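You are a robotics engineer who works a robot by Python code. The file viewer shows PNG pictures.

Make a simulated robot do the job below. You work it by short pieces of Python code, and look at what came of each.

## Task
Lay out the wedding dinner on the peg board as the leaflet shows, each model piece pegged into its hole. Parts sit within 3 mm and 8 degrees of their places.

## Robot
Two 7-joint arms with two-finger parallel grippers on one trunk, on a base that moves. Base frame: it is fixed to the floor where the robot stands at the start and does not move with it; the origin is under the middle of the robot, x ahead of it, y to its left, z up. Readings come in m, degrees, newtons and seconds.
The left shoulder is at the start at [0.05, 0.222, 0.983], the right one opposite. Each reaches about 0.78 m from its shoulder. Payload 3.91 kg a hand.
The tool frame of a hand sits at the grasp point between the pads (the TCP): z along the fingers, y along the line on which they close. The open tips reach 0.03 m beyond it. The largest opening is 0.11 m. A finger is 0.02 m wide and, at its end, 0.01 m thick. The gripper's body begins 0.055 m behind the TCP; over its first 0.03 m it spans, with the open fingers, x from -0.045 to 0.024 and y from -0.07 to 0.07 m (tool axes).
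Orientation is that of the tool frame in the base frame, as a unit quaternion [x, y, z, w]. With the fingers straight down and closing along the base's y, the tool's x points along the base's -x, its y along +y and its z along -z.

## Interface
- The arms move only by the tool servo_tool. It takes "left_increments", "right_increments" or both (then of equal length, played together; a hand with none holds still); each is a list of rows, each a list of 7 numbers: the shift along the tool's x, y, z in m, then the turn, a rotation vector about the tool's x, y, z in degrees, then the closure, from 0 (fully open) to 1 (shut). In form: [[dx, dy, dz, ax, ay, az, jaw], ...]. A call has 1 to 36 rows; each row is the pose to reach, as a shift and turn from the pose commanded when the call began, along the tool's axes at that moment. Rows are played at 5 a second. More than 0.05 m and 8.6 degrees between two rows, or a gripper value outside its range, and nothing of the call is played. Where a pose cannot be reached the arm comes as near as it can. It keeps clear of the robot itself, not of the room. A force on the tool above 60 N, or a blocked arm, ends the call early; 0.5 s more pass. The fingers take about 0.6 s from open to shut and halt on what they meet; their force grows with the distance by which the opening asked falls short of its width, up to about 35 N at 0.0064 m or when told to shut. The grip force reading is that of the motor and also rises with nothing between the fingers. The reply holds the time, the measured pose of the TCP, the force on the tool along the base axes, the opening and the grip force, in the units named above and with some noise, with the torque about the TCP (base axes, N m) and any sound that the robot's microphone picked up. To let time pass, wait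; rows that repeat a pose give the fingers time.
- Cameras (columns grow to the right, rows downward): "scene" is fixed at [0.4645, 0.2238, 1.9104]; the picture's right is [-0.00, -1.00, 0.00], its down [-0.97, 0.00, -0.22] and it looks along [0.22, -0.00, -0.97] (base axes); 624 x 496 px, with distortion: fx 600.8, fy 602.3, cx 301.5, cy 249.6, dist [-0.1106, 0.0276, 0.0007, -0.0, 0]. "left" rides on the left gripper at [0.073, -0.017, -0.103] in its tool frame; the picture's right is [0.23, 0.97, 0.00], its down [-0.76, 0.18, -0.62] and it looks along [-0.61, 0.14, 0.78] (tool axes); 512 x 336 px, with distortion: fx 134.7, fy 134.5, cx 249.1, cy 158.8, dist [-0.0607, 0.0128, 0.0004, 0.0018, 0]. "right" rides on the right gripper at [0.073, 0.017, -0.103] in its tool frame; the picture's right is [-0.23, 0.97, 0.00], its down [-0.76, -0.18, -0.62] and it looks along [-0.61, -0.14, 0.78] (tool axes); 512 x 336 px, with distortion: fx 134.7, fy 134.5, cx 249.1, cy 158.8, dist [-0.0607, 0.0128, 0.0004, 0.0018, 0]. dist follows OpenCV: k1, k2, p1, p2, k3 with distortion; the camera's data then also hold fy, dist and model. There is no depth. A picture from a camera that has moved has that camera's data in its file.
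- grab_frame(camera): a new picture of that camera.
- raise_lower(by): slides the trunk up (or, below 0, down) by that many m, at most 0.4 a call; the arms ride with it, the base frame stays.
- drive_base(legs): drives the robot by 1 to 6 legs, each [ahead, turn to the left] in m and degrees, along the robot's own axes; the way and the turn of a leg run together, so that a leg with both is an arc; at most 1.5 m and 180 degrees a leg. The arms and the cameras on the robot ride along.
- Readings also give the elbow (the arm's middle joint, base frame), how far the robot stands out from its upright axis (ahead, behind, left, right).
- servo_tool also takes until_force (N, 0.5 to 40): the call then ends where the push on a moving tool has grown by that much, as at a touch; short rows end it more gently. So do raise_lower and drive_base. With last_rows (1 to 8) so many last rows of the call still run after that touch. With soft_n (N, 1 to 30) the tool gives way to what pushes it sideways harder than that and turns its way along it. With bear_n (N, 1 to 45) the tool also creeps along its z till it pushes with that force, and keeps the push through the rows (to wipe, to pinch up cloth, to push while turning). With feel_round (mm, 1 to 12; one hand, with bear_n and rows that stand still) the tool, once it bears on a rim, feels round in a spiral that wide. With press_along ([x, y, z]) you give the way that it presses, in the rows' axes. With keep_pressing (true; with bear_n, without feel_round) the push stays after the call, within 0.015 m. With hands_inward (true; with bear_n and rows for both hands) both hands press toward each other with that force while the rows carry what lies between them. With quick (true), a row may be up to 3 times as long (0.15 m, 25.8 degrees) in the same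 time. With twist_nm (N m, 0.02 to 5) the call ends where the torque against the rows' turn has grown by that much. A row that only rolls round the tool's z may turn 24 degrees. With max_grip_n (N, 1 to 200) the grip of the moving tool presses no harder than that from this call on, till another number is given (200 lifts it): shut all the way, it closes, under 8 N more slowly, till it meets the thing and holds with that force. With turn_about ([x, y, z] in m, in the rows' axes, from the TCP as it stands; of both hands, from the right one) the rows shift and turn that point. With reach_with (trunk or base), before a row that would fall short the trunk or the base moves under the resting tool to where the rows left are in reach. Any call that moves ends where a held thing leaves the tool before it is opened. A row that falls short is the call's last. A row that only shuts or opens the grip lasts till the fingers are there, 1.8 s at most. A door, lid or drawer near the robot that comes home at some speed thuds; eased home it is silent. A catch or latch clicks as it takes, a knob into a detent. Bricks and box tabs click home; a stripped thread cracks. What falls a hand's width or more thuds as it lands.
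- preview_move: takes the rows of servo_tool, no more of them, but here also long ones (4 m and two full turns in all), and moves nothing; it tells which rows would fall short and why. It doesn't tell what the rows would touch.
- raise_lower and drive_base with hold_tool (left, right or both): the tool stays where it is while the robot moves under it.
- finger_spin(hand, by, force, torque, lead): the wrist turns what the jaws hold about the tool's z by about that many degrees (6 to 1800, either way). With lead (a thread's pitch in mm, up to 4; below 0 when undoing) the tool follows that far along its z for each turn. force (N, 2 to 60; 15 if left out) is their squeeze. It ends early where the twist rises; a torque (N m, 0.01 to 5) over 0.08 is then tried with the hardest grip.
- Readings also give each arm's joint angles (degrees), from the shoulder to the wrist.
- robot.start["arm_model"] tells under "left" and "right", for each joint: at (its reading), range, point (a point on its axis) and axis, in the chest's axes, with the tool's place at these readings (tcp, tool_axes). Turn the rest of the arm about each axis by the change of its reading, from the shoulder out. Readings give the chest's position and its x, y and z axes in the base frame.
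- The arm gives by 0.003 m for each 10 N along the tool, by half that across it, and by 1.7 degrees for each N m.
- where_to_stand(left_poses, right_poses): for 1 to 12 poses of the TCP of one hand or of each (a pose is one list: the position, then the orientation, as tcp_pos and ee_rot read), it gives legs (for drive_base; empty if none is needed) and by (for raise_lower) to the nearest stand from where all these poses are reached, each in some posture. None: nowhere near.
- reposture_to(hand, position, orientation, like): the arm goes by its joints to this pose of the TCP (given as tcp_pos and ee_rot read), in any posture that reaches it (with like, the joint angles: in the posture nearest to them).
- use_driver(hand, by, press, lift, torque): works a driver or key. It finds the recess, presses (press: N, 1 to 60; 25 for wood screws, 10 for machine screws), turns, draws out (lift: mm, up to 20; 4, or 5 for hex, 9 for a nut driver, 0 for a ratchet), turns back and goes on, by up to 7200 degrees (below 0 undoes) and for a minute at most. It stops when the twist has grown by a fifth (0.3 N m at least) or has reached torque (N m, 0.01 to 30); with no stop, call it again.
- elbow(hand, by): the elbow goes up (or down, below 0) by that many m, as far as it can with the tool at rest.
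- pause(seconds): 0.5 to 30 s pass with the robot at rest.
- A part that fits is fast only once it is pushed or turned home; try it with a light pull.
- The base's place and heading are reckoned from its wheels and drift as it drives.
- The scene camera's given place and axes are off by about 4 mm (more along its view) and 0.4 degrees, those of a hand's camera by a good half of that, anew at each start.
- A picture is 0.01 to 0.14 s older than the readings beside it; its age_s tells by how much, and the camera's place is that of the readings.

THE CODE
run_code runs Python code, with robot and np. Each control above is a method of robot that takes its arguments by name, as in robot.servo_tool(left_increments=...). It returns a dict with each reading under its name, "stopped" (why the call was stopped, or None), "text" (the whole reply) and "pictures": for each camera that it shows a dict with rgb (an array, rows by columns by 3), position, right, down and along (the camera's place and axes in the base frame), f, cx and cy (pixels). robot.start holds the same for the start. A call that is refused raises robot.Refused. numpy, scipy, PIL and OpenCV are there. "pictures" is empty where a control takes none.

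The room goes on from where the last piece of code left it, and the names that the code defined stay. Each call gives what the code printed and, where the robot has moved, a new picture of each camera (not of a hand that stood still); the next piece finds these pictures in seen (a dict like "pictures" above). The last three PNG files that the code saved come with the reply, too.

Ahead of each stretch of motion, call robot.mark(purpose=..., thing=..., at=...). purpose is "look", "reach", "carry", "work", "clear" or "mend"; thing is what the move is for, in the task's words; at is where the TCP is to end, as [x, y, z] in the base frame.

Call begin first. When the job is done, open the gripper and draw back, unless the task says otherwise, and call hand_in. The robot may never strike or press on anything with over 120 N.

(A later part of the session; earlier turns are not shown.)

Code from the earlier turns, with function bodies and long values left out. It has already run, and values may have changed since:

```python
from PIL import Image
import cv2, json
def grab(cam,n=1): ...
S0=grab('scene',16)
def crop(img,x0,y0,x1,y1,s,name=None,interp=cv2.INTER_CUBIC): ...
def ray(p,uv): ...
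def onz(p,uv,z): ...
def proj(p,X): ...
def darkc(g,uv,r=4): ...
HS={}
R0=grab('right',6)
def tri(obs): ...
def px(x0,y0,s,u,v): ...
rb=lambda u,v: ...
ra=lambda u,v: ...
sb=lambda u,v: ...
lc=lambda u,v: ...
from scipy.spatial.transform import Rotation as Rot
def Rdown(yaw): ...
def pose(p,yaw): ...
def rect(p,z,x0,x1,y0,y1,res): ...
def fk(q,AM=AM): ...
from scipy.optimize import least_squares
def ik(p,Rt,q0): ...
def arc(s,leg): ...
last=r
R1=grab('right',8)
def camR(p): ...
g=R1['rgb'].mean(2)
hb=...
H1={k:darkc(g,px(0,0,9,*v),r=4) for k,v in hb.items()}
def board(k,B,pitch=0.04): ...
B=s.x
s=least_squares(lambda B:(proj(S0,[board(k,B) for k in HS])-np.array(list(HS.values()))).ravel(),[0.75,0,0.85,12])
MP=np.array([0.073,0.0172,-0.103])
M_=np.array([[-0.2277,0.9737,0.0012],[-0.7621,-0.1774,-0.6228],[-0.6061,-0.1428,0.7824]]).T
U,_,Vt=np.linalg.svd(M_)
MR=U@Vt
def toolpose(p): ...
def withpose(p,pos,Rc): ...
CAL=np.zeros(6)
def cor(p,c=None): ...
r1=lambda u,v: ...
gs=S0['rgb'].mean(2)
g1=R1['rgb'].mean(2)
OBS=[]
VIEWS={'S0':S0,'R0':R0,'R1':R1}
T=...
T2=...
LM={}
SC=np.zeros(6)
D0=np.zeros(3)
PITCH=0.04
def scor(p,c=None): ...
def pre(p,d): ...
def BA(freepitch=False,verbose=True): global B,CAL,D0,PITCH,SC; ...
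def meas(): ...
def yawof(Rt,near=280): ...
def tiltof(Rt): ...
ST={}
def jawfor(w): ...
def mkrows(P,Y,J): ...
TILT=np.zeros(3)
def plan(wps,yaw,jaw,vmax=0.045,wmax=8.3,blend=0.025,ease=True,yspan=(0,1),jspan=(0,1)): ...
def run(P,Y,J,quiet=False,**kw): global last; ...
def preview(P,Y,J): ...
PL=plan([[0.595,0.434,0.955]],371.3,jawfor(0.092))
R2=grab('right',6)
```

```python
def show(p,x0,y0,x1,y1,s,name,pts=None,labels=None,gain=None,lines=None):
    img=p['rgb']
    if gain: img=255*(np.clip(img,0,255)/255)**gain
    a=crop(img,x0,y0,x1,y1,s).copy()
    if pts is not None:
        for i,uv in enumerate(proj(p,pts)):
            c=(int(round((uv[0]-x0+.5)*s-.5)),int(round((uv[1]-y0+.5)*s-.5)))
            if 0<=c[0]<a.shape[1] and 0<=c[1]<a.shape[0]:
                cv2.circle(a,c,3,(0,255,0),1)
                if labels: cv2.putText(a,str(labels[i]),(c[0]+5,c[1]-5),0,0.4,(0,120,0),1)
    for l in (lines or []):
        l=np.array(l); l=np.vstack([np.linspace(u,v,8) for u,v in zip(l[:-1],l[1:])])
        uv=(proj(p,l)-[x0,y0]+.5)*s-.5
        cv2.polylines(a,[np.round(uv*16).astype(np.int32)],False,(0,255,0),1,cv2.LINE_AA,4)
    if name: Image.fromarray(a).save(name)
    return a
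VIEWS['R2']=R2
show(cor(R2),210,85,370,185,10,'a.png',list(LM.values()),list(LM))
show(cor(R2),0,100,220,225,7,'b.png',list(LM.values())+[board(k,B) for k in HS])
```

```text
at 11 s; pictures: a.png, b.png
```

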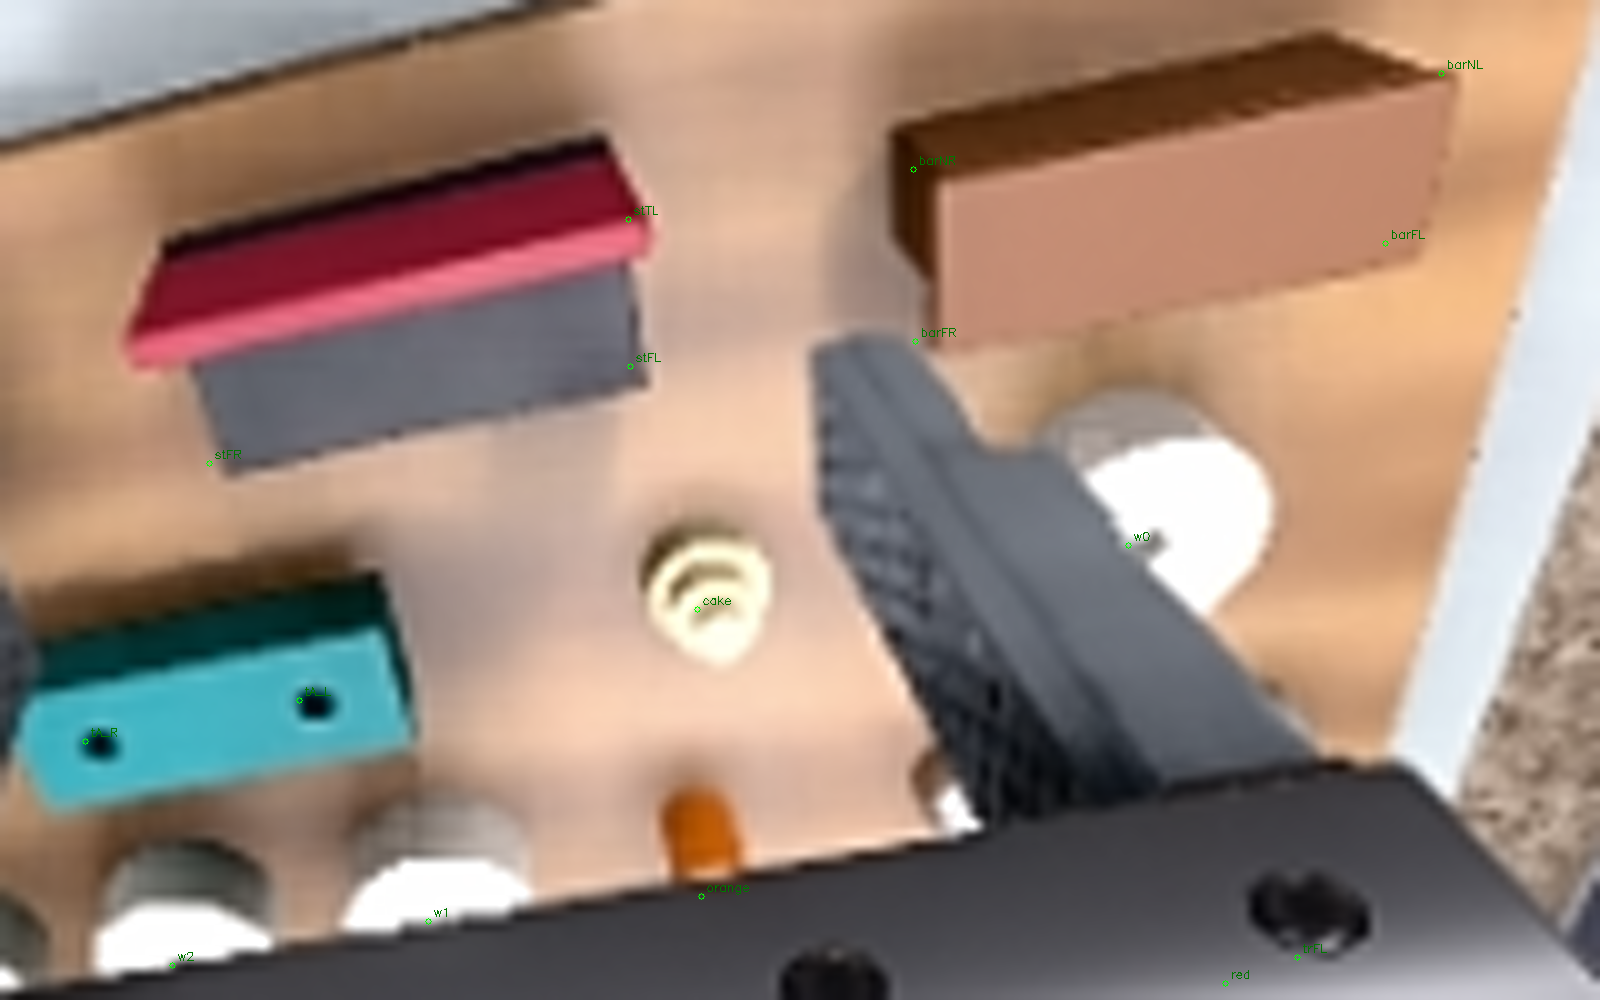

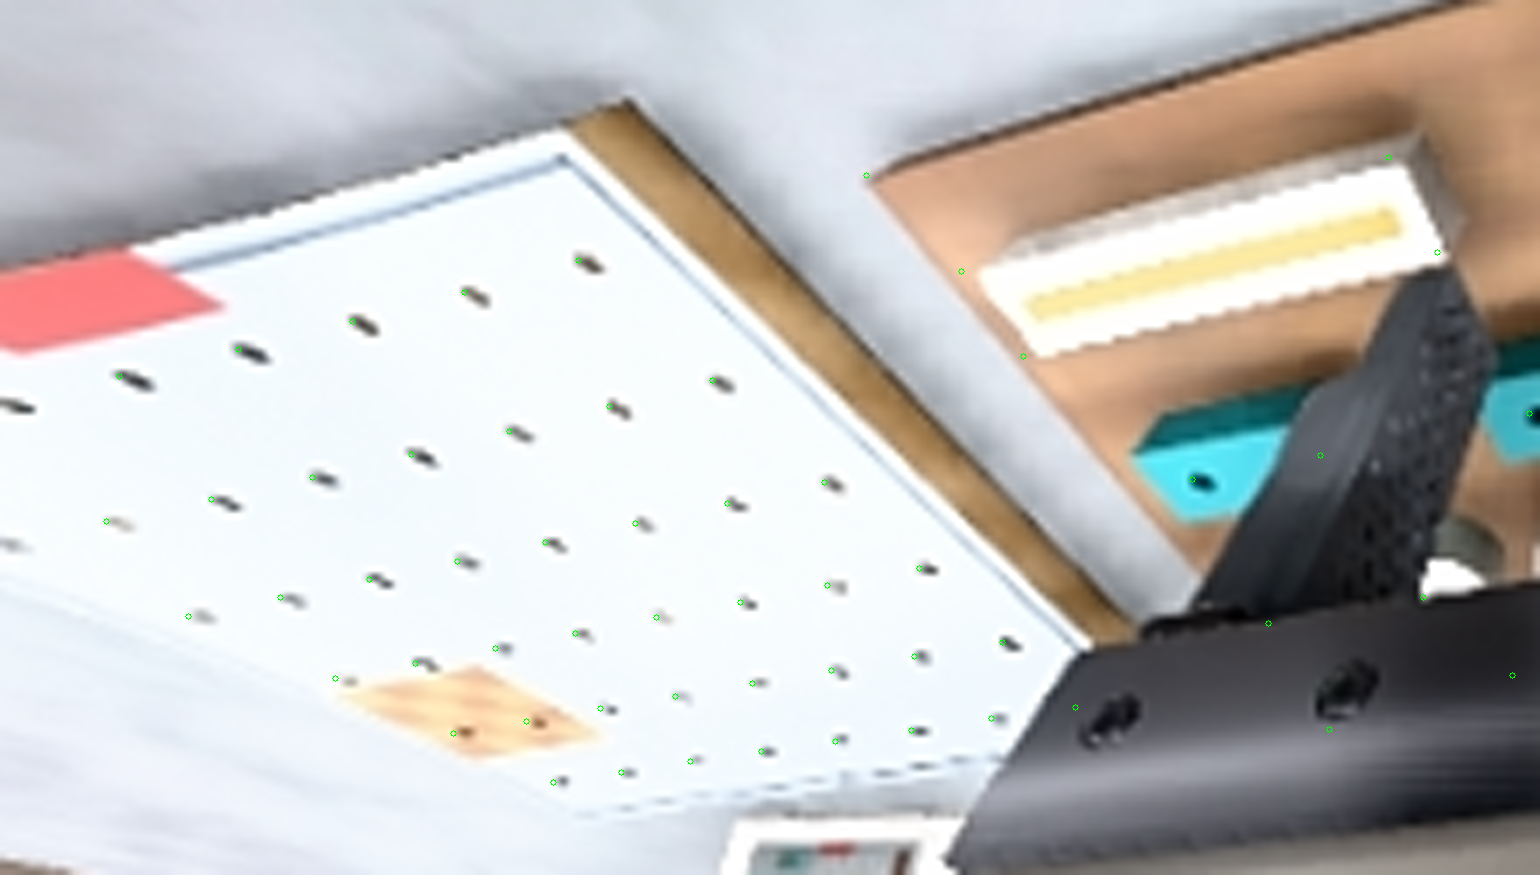

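```python
def findhole(p,X,rad=0.003,search=2.5,minc=18):
    # dark blob near the projection of a horizontal disc at X; returns uv or None
    g=p['rgb'].mean(2); uv=proj(p,X)[0]
    if (np.array(X)-p['position'])@p['along']<0.03: return None
    th=np.linspace(0,2*np.pi,16); e=proj(p,np.array(X)+rad*np.c_[np.cos(th),np.sin(th),0*th])-uv
    r=int(np.ceil(np.abs(e).max()+search+1)); x0,y0=int(round(uv[0])),int(round(uv[1]))
    if x0-r<0 or y0-r<0 or x0+r>=g.shape[1] or y0+r>=g.shape[0]: return None
    w=g[y0-r:y0+r+1,x0-r:x0+r+1]; ring=np.r_[w[0],w[-1],w[1:-1,0],w[1:-1,-1]]; bg=np.median(ring)
    c=bg-w.min()
    if c<minc or bg<70 or (np.abs(ring-bg)>max(0.35*c,8)).any(): return None
    yy,xx=np.mgrid[y0-r:y0+r+1,x0-r:x0+r+1]; m=np.clip(bg-w-0.2*c,0,0.6*c)
    o=np.array([(m*xx).sum()/m.sum(),(m*yy).sum()/m.sum()])
    return o if np.linalg.norm(o-uv)<search+0.5 else None
def addboard(name,skip=(),sig=0.22,search=2.5):
    p=cor(VIEWS[name]); n=0
    for k in HS:
        if k in skip: continue
        o=findhole(p,board(k,B,PITCH),search=search)
        if o is not None: OBS.append((name,k,o,sig)); n+=1
    return n
print(addboard('R2'))
a_=lambda u,v:px(210,85,10,u,v); b_=lambda u,v:px(0,100,7,u,v); g2=R2['rgb'].mean(2)
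for k,uv in [('tA_L',a_(316,705)),('tA_R',a_(101,746)),('tB_R',b_(1202,481))]: OBS.append(('R2',k,darkc(g2,uv,3),0.2))
for k,uv in [('stFL',a_(649,386)),('stFR',a_(230,479)),('barNL',a_(1460,74)),('barNR',a_(936,181)),('barFR',a_(943,355)),('barFL',a_(1425,258)),('hdNL',b_(1404,163)),('hdNR',b_(979,273)),('hdFR',b_(1043,359)),('hdFL',b_(1449,260)),('trNR',b_(870,180)),('trNL',px(60,0,4,1267,244)),('stTL',a_(649,214))]:
    OBS.append(('R2',k,uv,0.4))
BA()
for k,v in LM.items(): print(k,v.round(4))
p=cor(R2)
for z in (0.85,0.857,0.86,0.889):
    print(z,onz(p,[a_(604,133),a_(164,243),a_(612,153),a_(157,266),a_(649,214),a_(124,341),a_(654,252),a_(135,372),a_(649,386),a_(230,479)],z)[:,:2].round(4).tolist())
```

```text
32
CAL mm [-2.38 -2.25 -0.31] deg [-0.215 -0.09  -0.114] +- [0.9  1.18 2.2 ] [0.04 0.05 0.27]
SC [ 0.0094 -0.0054 -0.0049] [ 0.4   0.31 -0.82] D0 [ 0.0041  0.0008 -0.0069]
B [ 0.7482  0.0144  0.855  11.3701] +- [0.0017 0.0021 0.0022 0.2675] pitch 0.04
{'S0': 0.31, 'R0': 0.28, 'R1': 0.36, 'R2': 0.19}
tA_L [0.6629 0.417  0.8698]
tA_R [0.6708 0.3776 0.8697]
tB_L [0.6825 0.3188 0.8702]
tB_R [0.6901 0.2796 0.8702]
w0 [0.6358 0.5543 0.8699]
w1 [0.7201 0.4386 0.8692]
w2 [0.7305 0.3853 0.87  ]
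w3 [0.7407 0.3324 0.8702]
w4 [0.7512 0.2795 0.8708]
pink [0.8014 0.3454 0.8551]
trNL [0.529  0.5966 0.8555]
trNR [0.6064 0.2175 0.8497]
trFR [0.8404 0.2639 0.8513]
trFL [0.7667 0.6474 0.8453]
stTL [0.5746 0.4653 0.8874]
stFL [0.6097 0.4724 0.8593]
stFR [0.6222 0.4053 0.862 ]
barFL [0.5836 0.5716 0.8819]
barFR [0.5974 0.5094 0.8789]
barNR [0.5744 0.505  0.8757]
barNL [0.5606 0.5663 0.8818]
hdFL [0.6244 0.3643 0.8694]
hdFR [0.6468 0.2549 0.8707]
hdNL [0.6006 0.3598 0.8695]
hdNR [0.6231 0.2498 0.8688]
orange [0.7088 0.4913 0.8751]
cake [0.6484 0.4854 0.8665]
red [0.7426 0.6076 0.8726]
blue [0.7532 0.555  0.871 ]
yellow [0.7754 0.4499 0.8689]
purple [0.7863 0.3967 0.8688]
0.85 [[0.5741, 0.4645], [0.588, 0.3978], [0.577, 0.4658], [0.5915, 0.3963], [0.5861, 0.472], [0.6035, 0.3893], [0.592, 0.4733], [0.6088, 0.3903], [0.6142, 0.4743], [0.6288, 0.4038]]
0.857 [[0.5723, 0.4635], [0.5858, 0.3991], [0.5751, 0.4648], [0.5892, 0.3976], [0.5839, 0.4708], [0.6007, 0.3908], [0.5896, 0.472], [0.6058, 0.3918], [0.611, 0.473], [0.6252, 0.4048]]
0.86 [[0.5716, 0.463], [0.5848, 0.3996], [0.5743, 0.4643], [0.5882, 0.3981], [0.583, 0.4702], [0.5995, 0.3915], [0.5886, 0.4714], [0.6046, 0.3924], [0.6097, 0.4724], [0.6236, 0.4053]]
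0.889 [[0.5642, 0.4588], [0.5755, 0.4047], [0.5665, 0.4599], [0.5784, 0.4034], [0.574, 0.465], [0.588, 0.3978], [0.5787, 0.466], [0.5924, 0.3986], [0.5967, 0.4668], [0.6086, 0.4095]]
at 11 s; pictures: none, as the robot has not moved
```

```python
def intool(p,uv,axis,val):
    t,Rt=toolpose(p); q=cor(p); d=ray(q,uv)@Rt; o=Rt.T@(q['position']-t)
    return o+d*((val-o[axis])/d[:,axis])[:,None]
print(intool(R2,[a_(811,353),a_(820,508)],1,0.0915/2).round(4))
print(intool(R2,[b_(1451,264),b_(1498,352)],1,-0.0915/2).round(4))
print(intool(R0,[rb(75,160),rb(135,262)],1,-0.055).round(4))
a=crop(R2['rgb'],180,125,230,185,12); b=crop(R2['rgb'],280,108,330,168,12)
Image.fromarray(np.hstack([a,b])).save('a.png')
```

```text
[[ 0.0059  0.0457  0.0337]
 [-0.0128  0.0457  0.0328]]
[[ 0.0106 -0.0457  0.0249]
 [-0.0077 -0.0458  0.0266]]
[[ 0.0105 -0.055   0.024 ]
 [-0.0085 -0.055   0.0257]]
at 11 s; pictures: a.png
```

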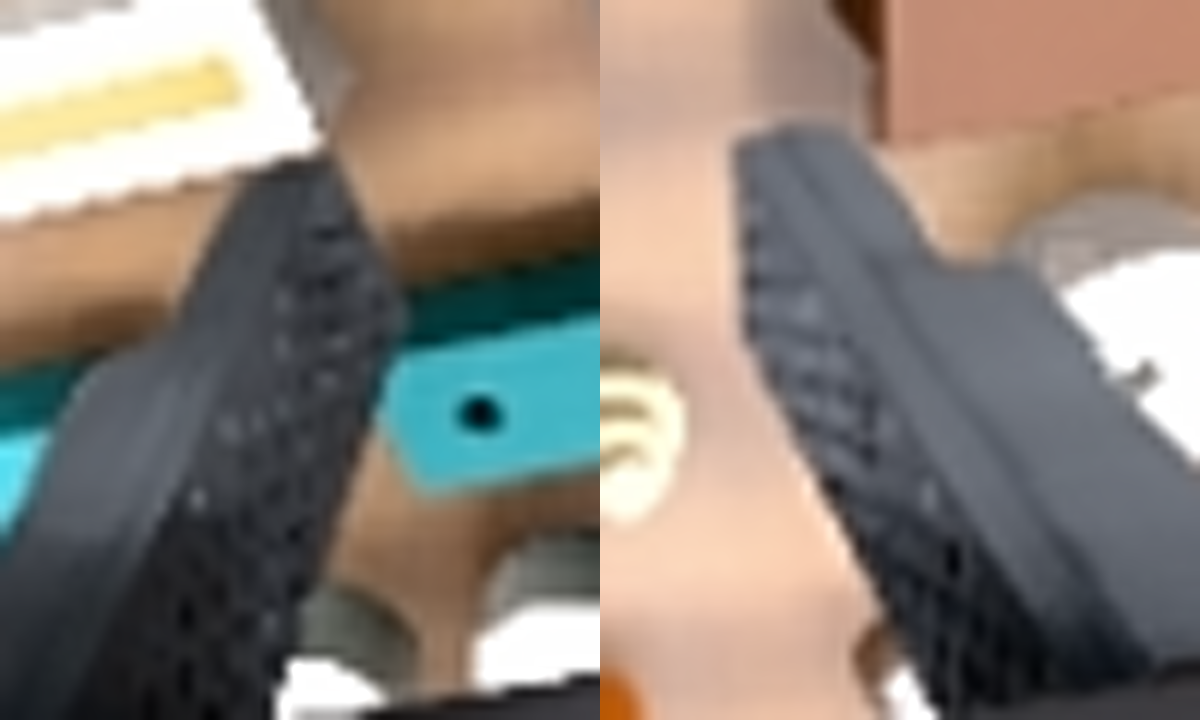

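```python
FING=[(R2,a_(811,353),1,1,0.0915),(R2,a_(820,508),-1,1,0.0915),(R2,b_(1451,264),1,-1,0.0915),(R2,b_(1498,352),-1,-1,0.0915),(R0,rb(75,160),1,-1,0.11),(R0,rb(135,262),-1,-1,0.11)]
FP=np.array([0.009,0.029,0,0,0.0])
def BA(freepitch=False,verbose=True,vs=None):
    global CAL,SC,D0,B,PITCH,FP
    keys=[k for k in LM if any(o[1]==k for o in OBS)]; idx={k:i for i,k in enumerate(keys)}
    byv={v:[o for o in OBS if o[0]==v] for v in VIEWS}
    byv={v:(l,np.array([o[2] for o in l]),np.array([o[3] for o in l])[:,None]) for v,l in byv.items() if l}
    pre_={}
    for v,(l,uv,sg) in byv.items():
        isb=np.array([isinstance(o[1],tuple) for o in l]); ij=np.array([o[1] if isinstance(o[1],tuple) else (0,0) for o in l],float); li=np.array([0 if isinstance(o[1],tuple) else idx[o[1]] for o in l])
        pre_[v]=(isb,ij,li,toolpose(VIEWS[v]) if v[0]=='R' else None)
    def f(x,det=False):
        cal,sc,d0,b,pt,fp=x[:6],x[6:12],x[12:15],x[15:19],x[19],x[20:25]; L=x[25:].reshape(-1,3); out=[]; D={}
        a=np.radians(b[3]); ev=np.array([np.cos(a),np.sin(a),0]); eu=np.array([np.sin(a),-np.cos(a),0]); Rc=Rot.from_rotvec(cal[3:]).as_matrix()@MR
        for v,(l,uv,sg) in byv.items():
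            p=VIEWS[v]; isb,ij,li,tp=pre_[v]
            if v[0]=='S': p=scor(p,sc)
            else:
                p=withpose(p,tp[0]+tp[1]@(MP+cal[:3]),tp[1]@Rc)
                if v=='R0': p=pre(p,d0)
            X=np.where(isb[:,None],b[:3]+(ij[:,:1]-3.5)*pt*eu+(2.5-ij[:,1:])*pt*ev,L[li])
            e=proj(p,X)-uv; D[v]=e; out.append((e/sg).ravel())
        p=withpose(R0,MP+cal[:3],Rc)
        e=proj(p,[[fp[2]+sx*fp[0],fp[3]+sy*(w/2+fp[4]),fp[1]] for _,_,sx,sy,w in FING])-np.array([o[1] for o in FING]); D['fing']=e; out.append(e.ravel()/0.6)
        if det: return D
        out+= [cal[:3]/0.0023,cal[3:]/np.radians(0.25),sc[:3]/[0.02,0.02,0.008],sc[3:]/np.radians([0.5,0.5,2]),d0/[0.02,0.02,0.04],[(pt-0.04)/(0.001 if freepitch else 1e-5)],(L-L0_).ravel()/0.05,(fp-[0.009,0.029,0,0,0])/[0.002,0.001,0.0005,0.0004,0.0005]]
        return np.concatenate(out)
    L0_=np.array([LM[k] for k in keys])
    x0=np.r_[CAL,SC,D0,B,PITCH,FP,L0_.ravel()]
    s=least_squares(f,x0,loss='soft_l1',x_scale='jac',max_nfev=30); x=s.x
    CAL,SC,D0,B,PITCH,FP=x[:6],x[6:12],x[12:15],x[15:19],x[19],x[20:25]
    for k in keys: LM[k]=x[25+3*idx[k]:28+3*idx[k]]
    if verbose:
        sd=np.sqrt(np.diag(np.linalg.pinv(s.jac.T@s.jac)))
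        print('CAL mm',(CAL[:3]*1e3).round(2),'deg',np.degrees(CAL[3:]).round(3),'+-',(sd[:3]*1e3).round(2),np.degrees(sd[3:6]).round(2),'FP',(FP*1e3).round(1))
        print('B',B.round(4),'+-',sd[15:19].round(4),'pitch',round(PITCH,5)); print({v:round(float(np.sqrt((e**2).mean())),2) for v,e in f(x,True).items()})
    return f(x,True)
BA()
p=cor(R2); zt=B[2]-0.005
c1=onz(p,[a_(604,133),a_(164,243)],zt); c2=onz(p,[a_(649,386),a_(230,479)],zt+0.010)
C=np.vstack([c1,c2]).mean(0); print(c1,c2,C,zt)
def settle():
    # command offset that makes the measured pose equal the wanted one
    return ST['p']-ST['m']
def level():
    global TILT
    e=(Rot.from_matrix(ST['Rm'])*Rot.from_matrix(ST['R']).inv()).as_rotvec(); TILT=-e*[1,1,0]; return -np.degrees(e[2])
dy=level(); tgt=np.array([C[0],C[1],zt+0.0325])+settle(); print(tgt,dy)
P,Y,J=plan([tgt+[0,0,0.04],tgt],371.6+dy,jawfor(0.082),vmax=0.03,yspan=(0,0.5),jspan=(0,0.5))
run(P,Y,J)
R3=grab('right',6); VIEWS['R3']=R3
show(cor(R3),150,80,350,200,8,'a.png',[*c1,*c2]);
```

```text
CAL mm [-2.07 -1.34  0.71] deg [-0.215 -0.097 -0.317] +- [0.66 0.43 1.33] [0.04 0.05 0.12] FP [ 9.2 28.8 -0.  -0.1  0. ]
B [ 0.7492  0.016   0.854  11.5721] +- [0.0009 0.0008 0.0013 0.1341] pitch 0.04
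{'S0': 0.31, 'R0': 0.28, 'R1': 0.36, 'R2': 0.19, 'fing': 0.34}
[[0.57355708 0.46550343 0.84896628]
 [0.58771301 0.39891083 0.84896628]] [[0.60911364 0.47354674 0.85896628]
 [0.62328646 0.40647652 0.85896628]] [0.59841754 0.43610938 0.85396628] 0.8489662840861149
[0.59982247 0.43630083 0.88149765] 0.03352652268053152
t 12.0 tcp [0.599  0.4379 0.8837] err mm [-0.9  1.6  2.2] yaw 371.78 tilt [-0.07  0.15] F [0.1, -1.6, 6.3] T [-0.04, 0.01, 0.02] open 0.0828 grip 0.0 | stop: None
    ["right joints allow a turn about the tool's z of: [250.0, -80.0]"]
at 12 s; pictures: scene, right, a.png
```

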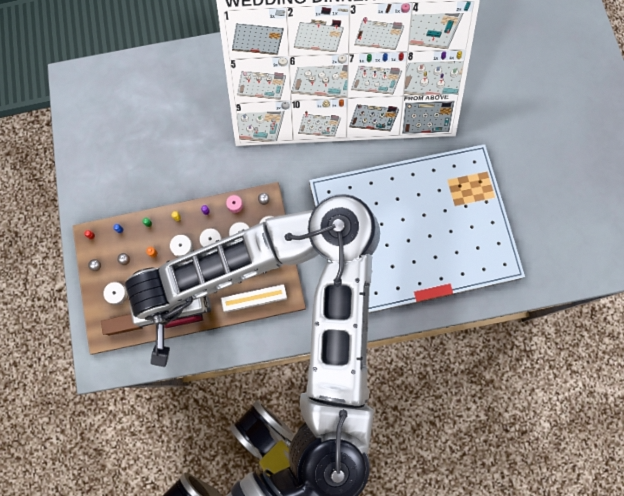

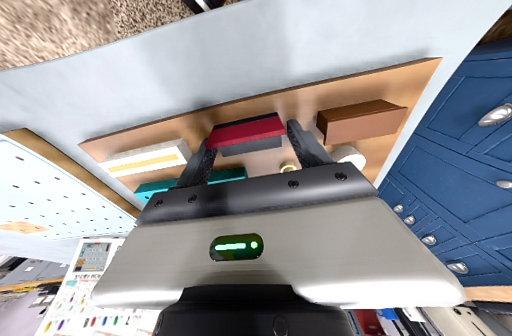

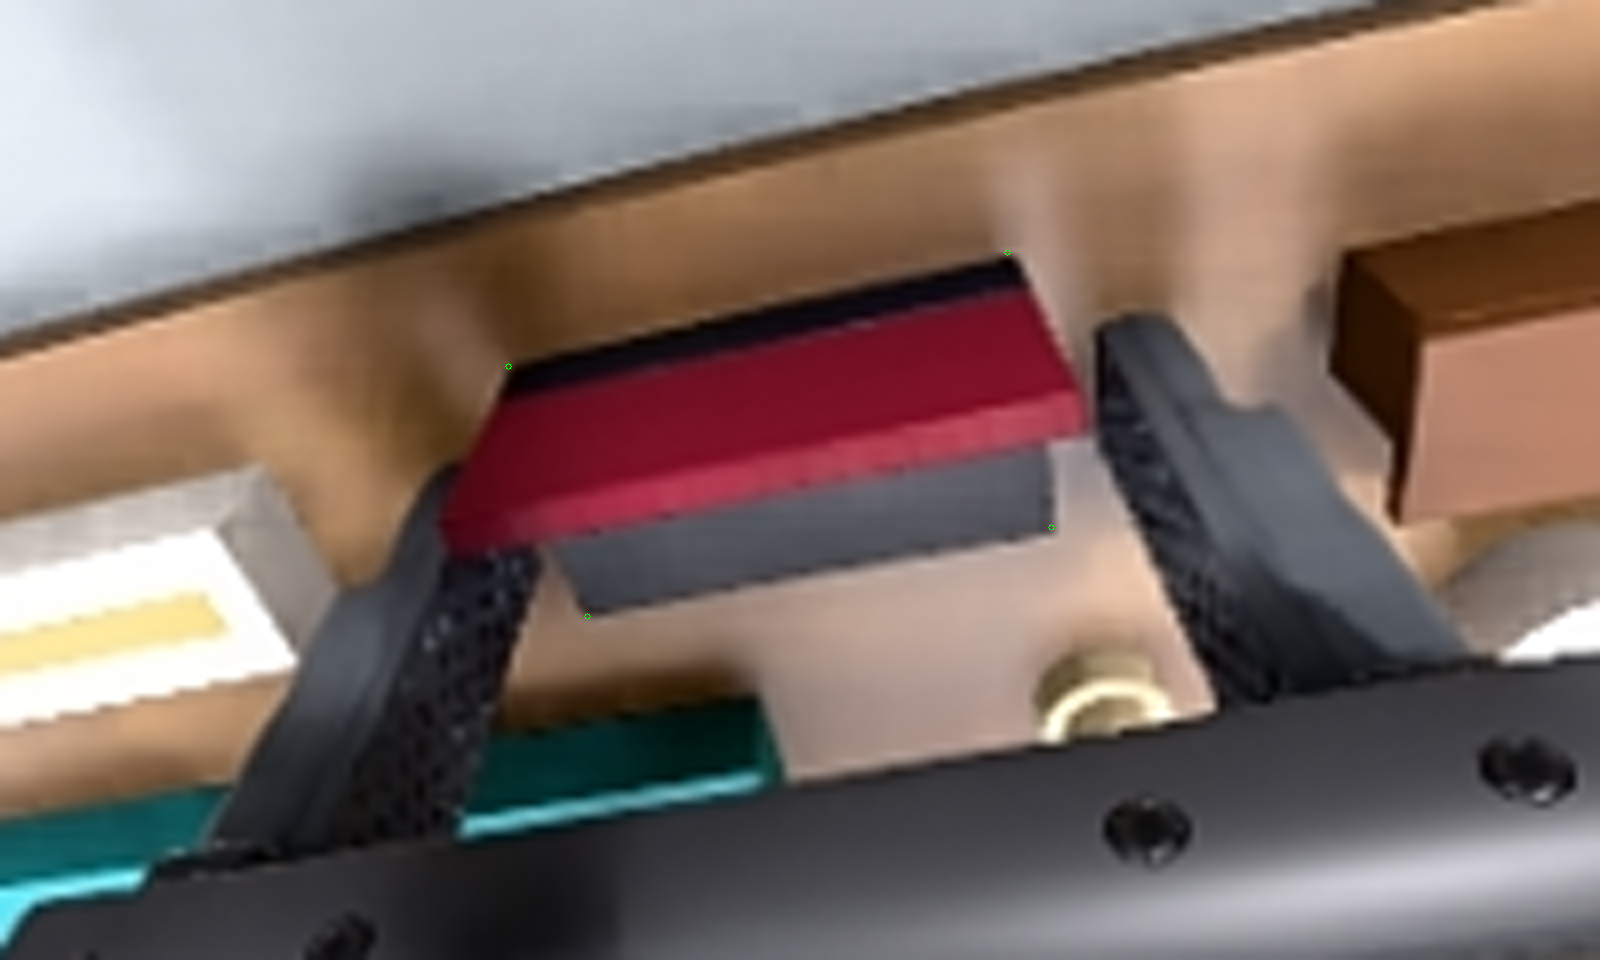

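```python
c_=lambda u,v:px(150,80,8,u,v)
print(addboard('R3',search=2.5))
for k,uv in [('stFL',c_(1056,533)),('stFR',c_(590,619)),('stTL',c_(1083,384)),('barNR',c_(1424,340)),('barFR',c_(1403,524)),('hdNL',c_(214,528)),('hdFL',c_(299,663))]: OBS.append(('R3',k,uv,0.4))
for k,u2,u3,z in [('stBL',a_(604,133),c_(1012,255),.854),('stBR',a_(164,243),c_(512,370),.854),('stML',a_(612,153),c_(1030,288),.862),('stMR',a_(157,266),c_(497,403),.862),('stTR',a_(124,341),c_(440,526),.888),('barB',a_(889,129),c_(1342,255),.854),('hdB',b_(1419,128),c_(252,464),.854)]:
    LM[k]=onz(cor(R2),u2,z)[0]; OBS.append(('R2',k,u2,0.4)); OBS.append(('R3',k,u3,0.4))
OBS=[o for o in OBS if not(o[1] in('stFL','stFR','stTL','barNR','barFR','barFL','barNL') and o[0] in('S0','R0','R1'))]
BA()
for k,v in LM.items():
    if k[:2] in('st','ba','hd','tr'): print(k,v.round(4))
p=cor(R3)
for z in (0.854,0.862,0.864): print(z,onz(p,[c_(1012,255),c_(512,370),c_(1030,288),c_(497,403),c_(1056,533),c_(590,619)],z)[:,:2].round(4).tolist())
```

```text
22
CAL mm [-0.83 -1.14 -0.18] deg [-0.248 -0.161 -0.288] +- [0.65 0.42 1.36] [0.03 0.04 0.12] FP [ 9.3 29.   0.3 -0.   0.4]
B [ 0.7484  0.0153  0.8541 11.5429] +- [0.0009 0.0008 0.0013 0.1254] pitch 0.04
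{'S0': 0.27, 'R0': 0.23, 'R1': 0.32, 'R2': 0.21, 'R3': 0.41, 'fing': 0.36}
trNL [0.527  0.5966 0.8568]
trNR [0.6058 0.218  0.8488]
trFR [0.8399 0.2652 0.8506]
trFL [0.765  0.6486 0.8447]
stTL [0.5718 0.4662 0.8901]
stFL [0.6057 0.4729 0.865 ]
stFR [0.6215 0.407  0.8615]
barFL [0.5818 0.5733 0.8813]
barFR [0.5954 0.5106 0.8799]
barNR [0.5707 0.5035 0.8829]
barNL [0.5586 0.5679 0.8811]
hdFL [0.6236 0.365  0.8681]
hdFR [0.6462 0.2556 0.8701]
hdNL [0.5997 0.3608 0.8685]
hdNR [0.6225 0.2504 0.868 ]
stBL [0.5711 0.465  0.8552]
stBR [0.5866 0.3995 0.8509]
stML [0.5701 0.4646 0.869 ]
stMR [0.5866 0.3997 0.8608]
stTR [0.5865 0.3997 0.89  ]
barB [0.5705 0.5049 0.8581]
hdB [0.5981 0.3607 0.8541]
0.854 [[0.5714, 0.4654], [0.5853, 0.4006], [0.5757, 0.4681], [0.5901, 0.3977], [0.613, 0.4761], [0.6273, 0.4053]]
0.862 [[0.5687, 0.4638], [0.5817, 0.4029], [0.5727, 0.4663], [0.5862, 0.4001], [0.6077, 0.4739], [0.6212, 0.4073]]
0.864 [[0.568, 0.4634], [0.5808, 0.4034], [0.5719, 0.4659], [0.5852, 0.4007], [0.6064, 0.4733], [0.6197, 0.4078]]
at 12 s; pictures: none, as the robot has not moved
```

```python
tgt=np.array([0.5964,0.4369,0.8850])+[0.0012,0.0002,0]
run([tgt,tgt,tgt],[ST['yaw']-0.1]*3,[jawfor(0.074),jawfor(0.058),jawfor(0.058)])
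R4=grab('right',6); VIEWS['R4']=R4; G=toolpose(R4)
show(cor(R4),150,80,350,200,8,'a.png');
```

```text
t 12.9 tcp [0.5976 0.4372 0.8849] err mm [ 0.   0.1 -0.1] yaw 371.66 tilt [0.19 0.09] F [1.9, 0.1, 0.4] T [-0.02, -0.11, -0.02] open 0.0669 grip 32.3 | stop: None
    ["right joints allow a turn about the tool's z of: [250.0, -90.0]"]
at 13 s; pictures: scene, right, a.png
```

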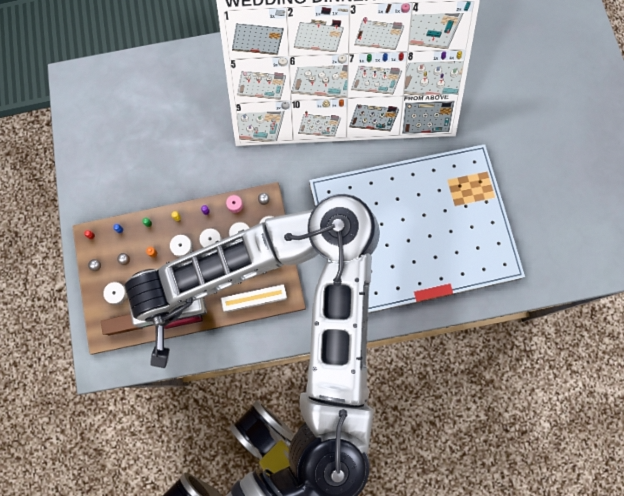

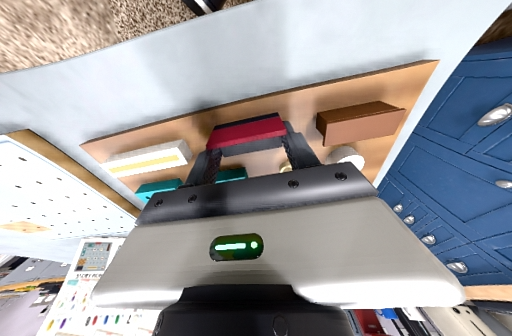

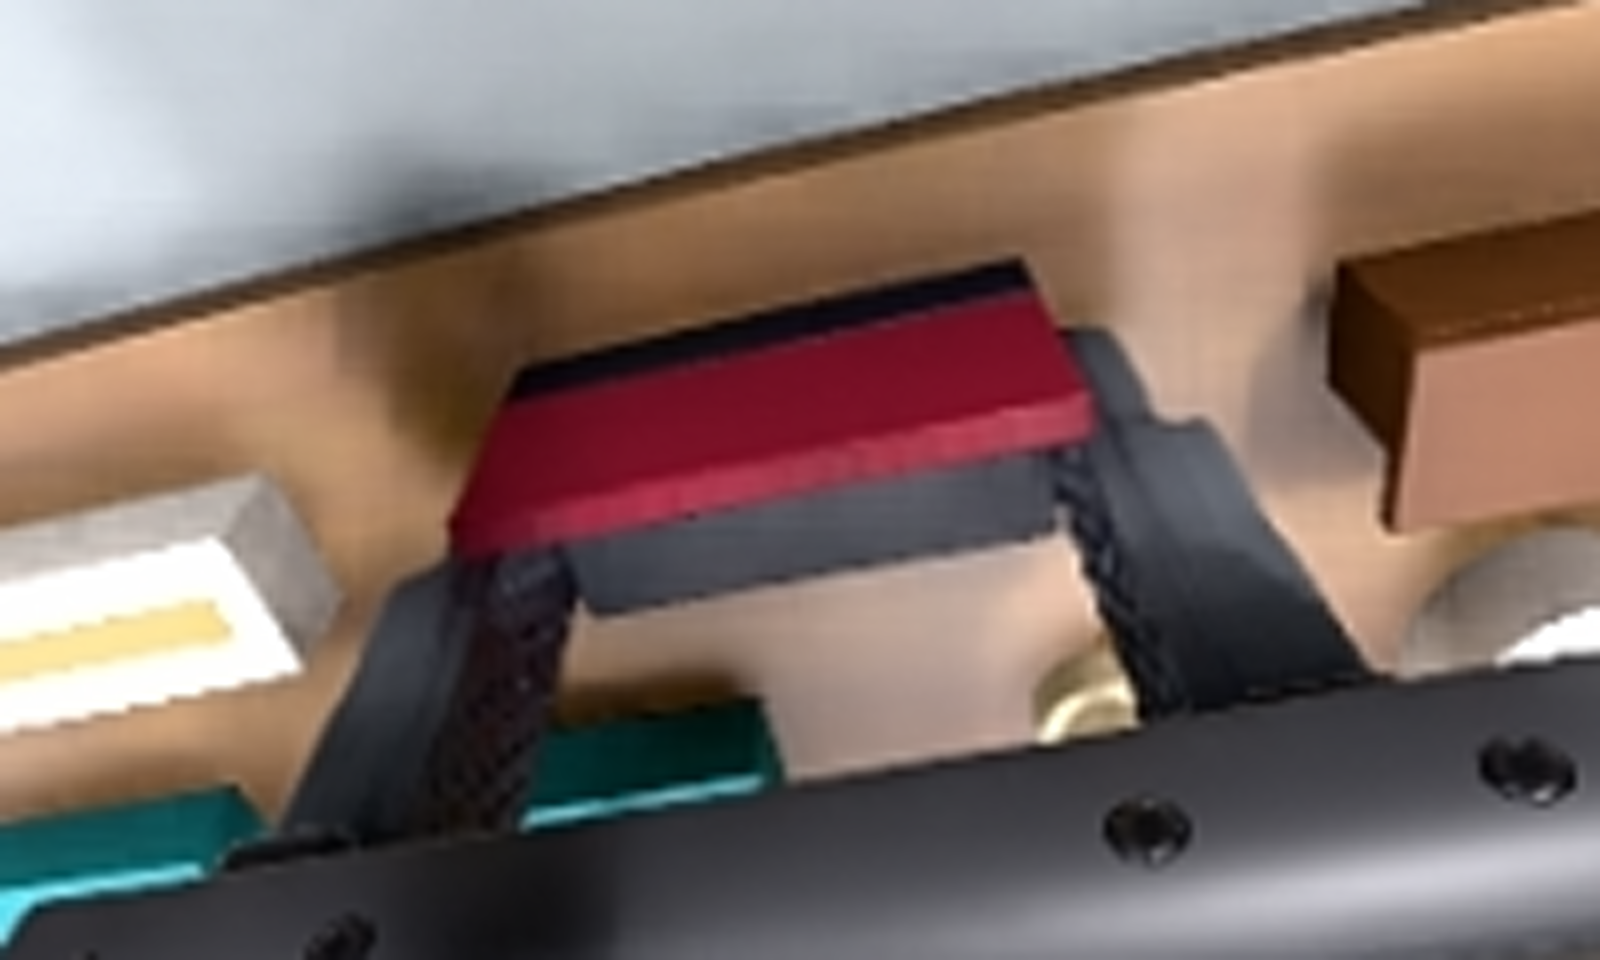

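```python
robot.mark(purpose='carry',thing='stage',at=[0.869,-0.082,0.886])
p0=ST['p'].copy(); zs=[0.004,0.012,0.028,0.05,0.066,0.072]
run([p0+[0,0,z] for z in zs],[ST['yaw']]*6,[ST['jaw']]*6)
R5=grab('right',6); VIEWS['R5']=R5
show(cor(R5),150,70,350,190,8,'a.png');
```

```text
t 14.5 tcp [0.5977 0.4377 0.9569] err mm [ 0.1  0.6 -0.1] yaw 371.69 tilt [0.03 0.16] F [0.0, -0.3, 0.2] T [-0.03, -0.02, -0.03] open 0.0669 grip 32.4 | stop: None
    ["right joints allow a turn about the tool's z of: [260.0, -80.0]"]
at 15 s; pictures: scene, right, a.png
```

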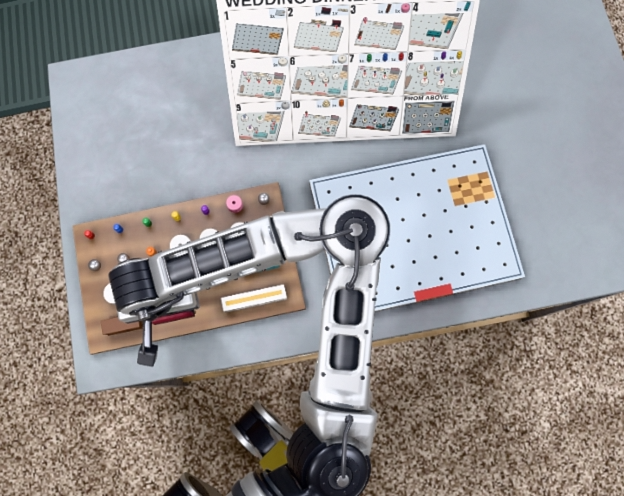

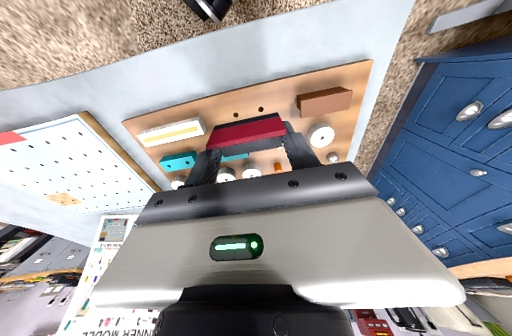

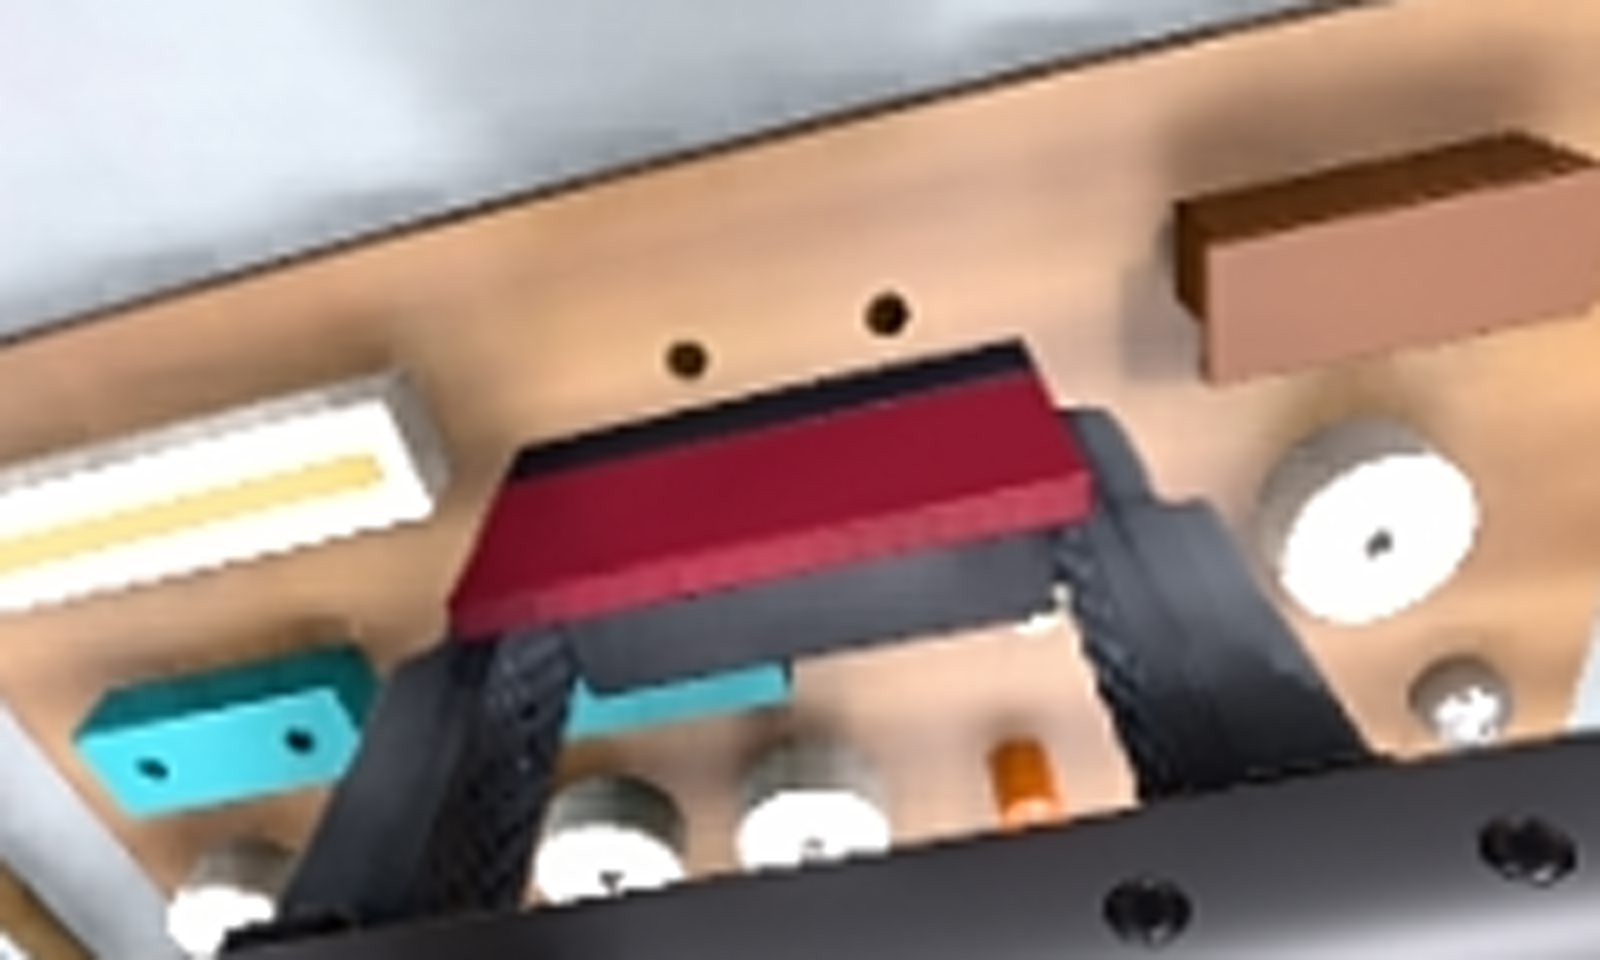

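```python
d_=lambda u,v:px(150,70,8,u,v); g5=R5['rgb'].mean(2)
print(addboard('R5'),addboard('R4'))
for k,uv in [('tB_L',d_(300,741)),('tB_R',d_(152,769)),('w0',d_(1380,541))]: OBS.append(('R5',k,darkc(g5,uv,3),0.2))
BA()
ZT=0.8537
p=cor(R5); hs=[]
for uv in [d_(886,314),d_(687,359)]:
    X=onz(p,uv,ZT)[0]; o=findhole(p,X,0.004); hs.append(onz(p,o,ZT)[0])
hs=np.array(hs); print(hs.round(4),np.linalg.norm(hs[0]-hs[1]),np.degrees(np.arctan2(hs[1,0]-hs[0,0],hs[0,1]-hs[1,1])))
print('hole dia',np.linalg.norm(np.diff(onz(p,[d_(865,316),d_(909,312)],ZT),axis=0)))
PEG=(hs-G[0])@G[1]; print('pegs in tool',PEG.round(4))
def placepose(pegs,holes,yawnear):
    # TCP position/yaw that puts tool-frame pegs on the world holes
    pegs=np.atleast_2d(pegs); holes=np.atleast_2d(holes); yaw=yawnear
    if len(pegs)==2:
        a=Rdown(yaw).apply(pegs[1]-pegs[0]); b=holes[1]-holes[0]
        if a[:2]@b[:2]<0: b=-b
        yaw+=np.degrees(np.arctan2(a[0]*b[1]-a[1]*b[0],a[:2]@b[:2]))
    return holes.mean(0)-Rdown(yaw).apply(pegs.mean(0)),yaw
tp,ty=placepose(PEG,[board((6,0),B),board((7,0),B)],191.5); print(tp,ty)
PL=plan([[0.72,0.20,0.965],tp+[0,0,0.068]],ty,ST['jaw'],blend=0.1); print(len(PL[0]),preview(*PL))
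PL2=plan([tp],ty,ST['jaw']); print(preview(*PL2))
```

```text
31 22
CAL mm [-2.62 -1.21  1.29] deg [-0.21  -0.112 -0.275] +- [0.6  0.41 1.39] [0.03 0.03 0.11] FP [ 9.1 28.7 -0.2  0.  -0.1]
B [ 0.7492  0.0163  0.8534 11.5283] +- [0.0008 0.0008 0.0014 0.1176] pitch 0.03999
{'S0': 0.27, 'R0': 0.22, 'R1': 0.31, 'R2': 0.21, 'R3': 0.49, 'R4': 0.83, 'R5': 0.34, 'fing': 0.34}
Traceback (most recent call last):
  File "code21", line 9, in <module>
    X=onz(p,uv,ZT)[0]; o=findhole(p,X,0.004); hs.append(onz(p,o,ZT)[0])
                                                        ~~~^^^^^^^^
  File "code3", line 10, in onz
    d=ray(p,uv); t=(z-p['position'][2])/d[:,2]
  File "code3", line 6, in ray
    n=cv2.undistortPointsIter(uv.reshape(-1,1,2),K,np.asarray(p['dist'],float),None,None,(3,100,1e-10)).reshape(-1,2)
                              ~~~~~~~~~~^^^^^^^^
ValueError: cannot reshape array of size 1 into shape (1,2)
at 15 s; pictures: none, as the robot has not moved
```

```python
D=BA(verbose=False)
for v in ['R1','R2','R3','R4','R5']:
    l=[o for o in OBS if o[0]==v]; isb=np.array([isinstance(o[1],tuple) for o in l])
    print(v,'board mean',D[v][isb].mean(0).round(2),'sd',D[v][isb].std(0).round(2),{o[1]:e.round(1).tolist() for o,e in zip(l,D[v]) if not isinstance(o[1],tuple) and v!='R1'})
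p=cor(R5)
hs=onz(p,[darkc(g5,d_(886,314),4),darkc(g5,d_(687,359),4)],ZT)
print(hs.round(4),np.linalg.norm(hs[0]-hs[1]),np.degrees(np.arctan2(hs[1,0]-hs[0,0],hs[0,1]-hs[1,1])))
print('hole dia',np.linalg.norm(np.diff(onz(p,[d_(865,316),d_(909,312)],ZT),axis=0)))
PEG=(hs-G[0])@G[1]; print('pegs in tool',PEG.round(4))
a=show(cor(R4),0,120,150,245,8,None,[board(k,B) for k in HS]); b=show(cor(R3),0,120,150,245,8,None,[board(k,B) for k in HS])
Image.fromarray(a).save('a.png');Image.fromarray(b).save('b.png')
```

```text
R1 board mean [0.03 0.  ] sd [0.12 0.13] {}
R2 board mean [ 0.04 -0.09] sd [0.18 0.25] {'tA_L': [-0.0, -0.0], 'tA_R': [0.1, 0.0], 'tB_R': [0.1, -0.1], 'stFL': [0.2, -0.1], 'stFR': [0.2, 0.1], 'barNL': [0.0, 0.0], 'barNR': [0.0, -0.1], 'barFR': [0.1, -0.1], 'barFL': [0.0, 0.0], 'hdNL': [0.1, -0.1], 'hdNR': [-0.1, -0.0], 'hdFR': [-0.3, -0.1], 'hdFL': [-0.0, -0.3], 'trNR': [0.1, -0.0], 'trNL': [-0.1, -0.0], 'stTL': [0.4, -0.1], 'stBL': [0.2, -0.1], 'stBR': [0.3, 0.2], 'stML': [0.4, -0.2], 'stMR': [0.2, 0.1], 'stTR': [0.6, 0.3], 'barB': [0.1, -0.1], 'hdB': [0.2, 0.2]}
R3 board mean [-0.51  0.08] sd [0.51 0.5 ] {'stFL': [-0.1, 0.0], 'stFR': [-0.1, -0.1], 'stTL': [-0.2, 0.1], 'barNR': [-0.0, 0.0], 'barFR': [-0.0, 0.0], 'hdNL': [-0.1, 0.0], 'hdFL': [0.0, 0.1], 'stBL': [-0.1, 0.1], 'stBR': [-0.2, -0.1], 'stML': [-0.2, 0.1], 'stMR': [-0.1, -0.1], 'stTR': [-0.3, -0.2], 'barB': [-0.1, 0.1], 'hdB': [-0.1, -0.1]}
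R4 board mean [ 0.83 -0.47] sd [0.42 0.53] {}
R5 board mean [-0.16  0.24] sd [0.38 0.17] {'tB_L': [-0.0, 0.1], 'tB_R': [-0.1, 0.1], 'w0': [-0.3, -0.0]}
[[0.5929 0.4557 0.8537]
 [0.6007 0.4172 0.8537]] 0.0393216951273868 11.499456398502522
hole dia 0.008315775666745075
pegs in tool [[ 0.001   0.0191  0.0313]
 [ 0.0011 -0.0203  0.0312]]
at 15 s; pictures: a.png, b.png
```

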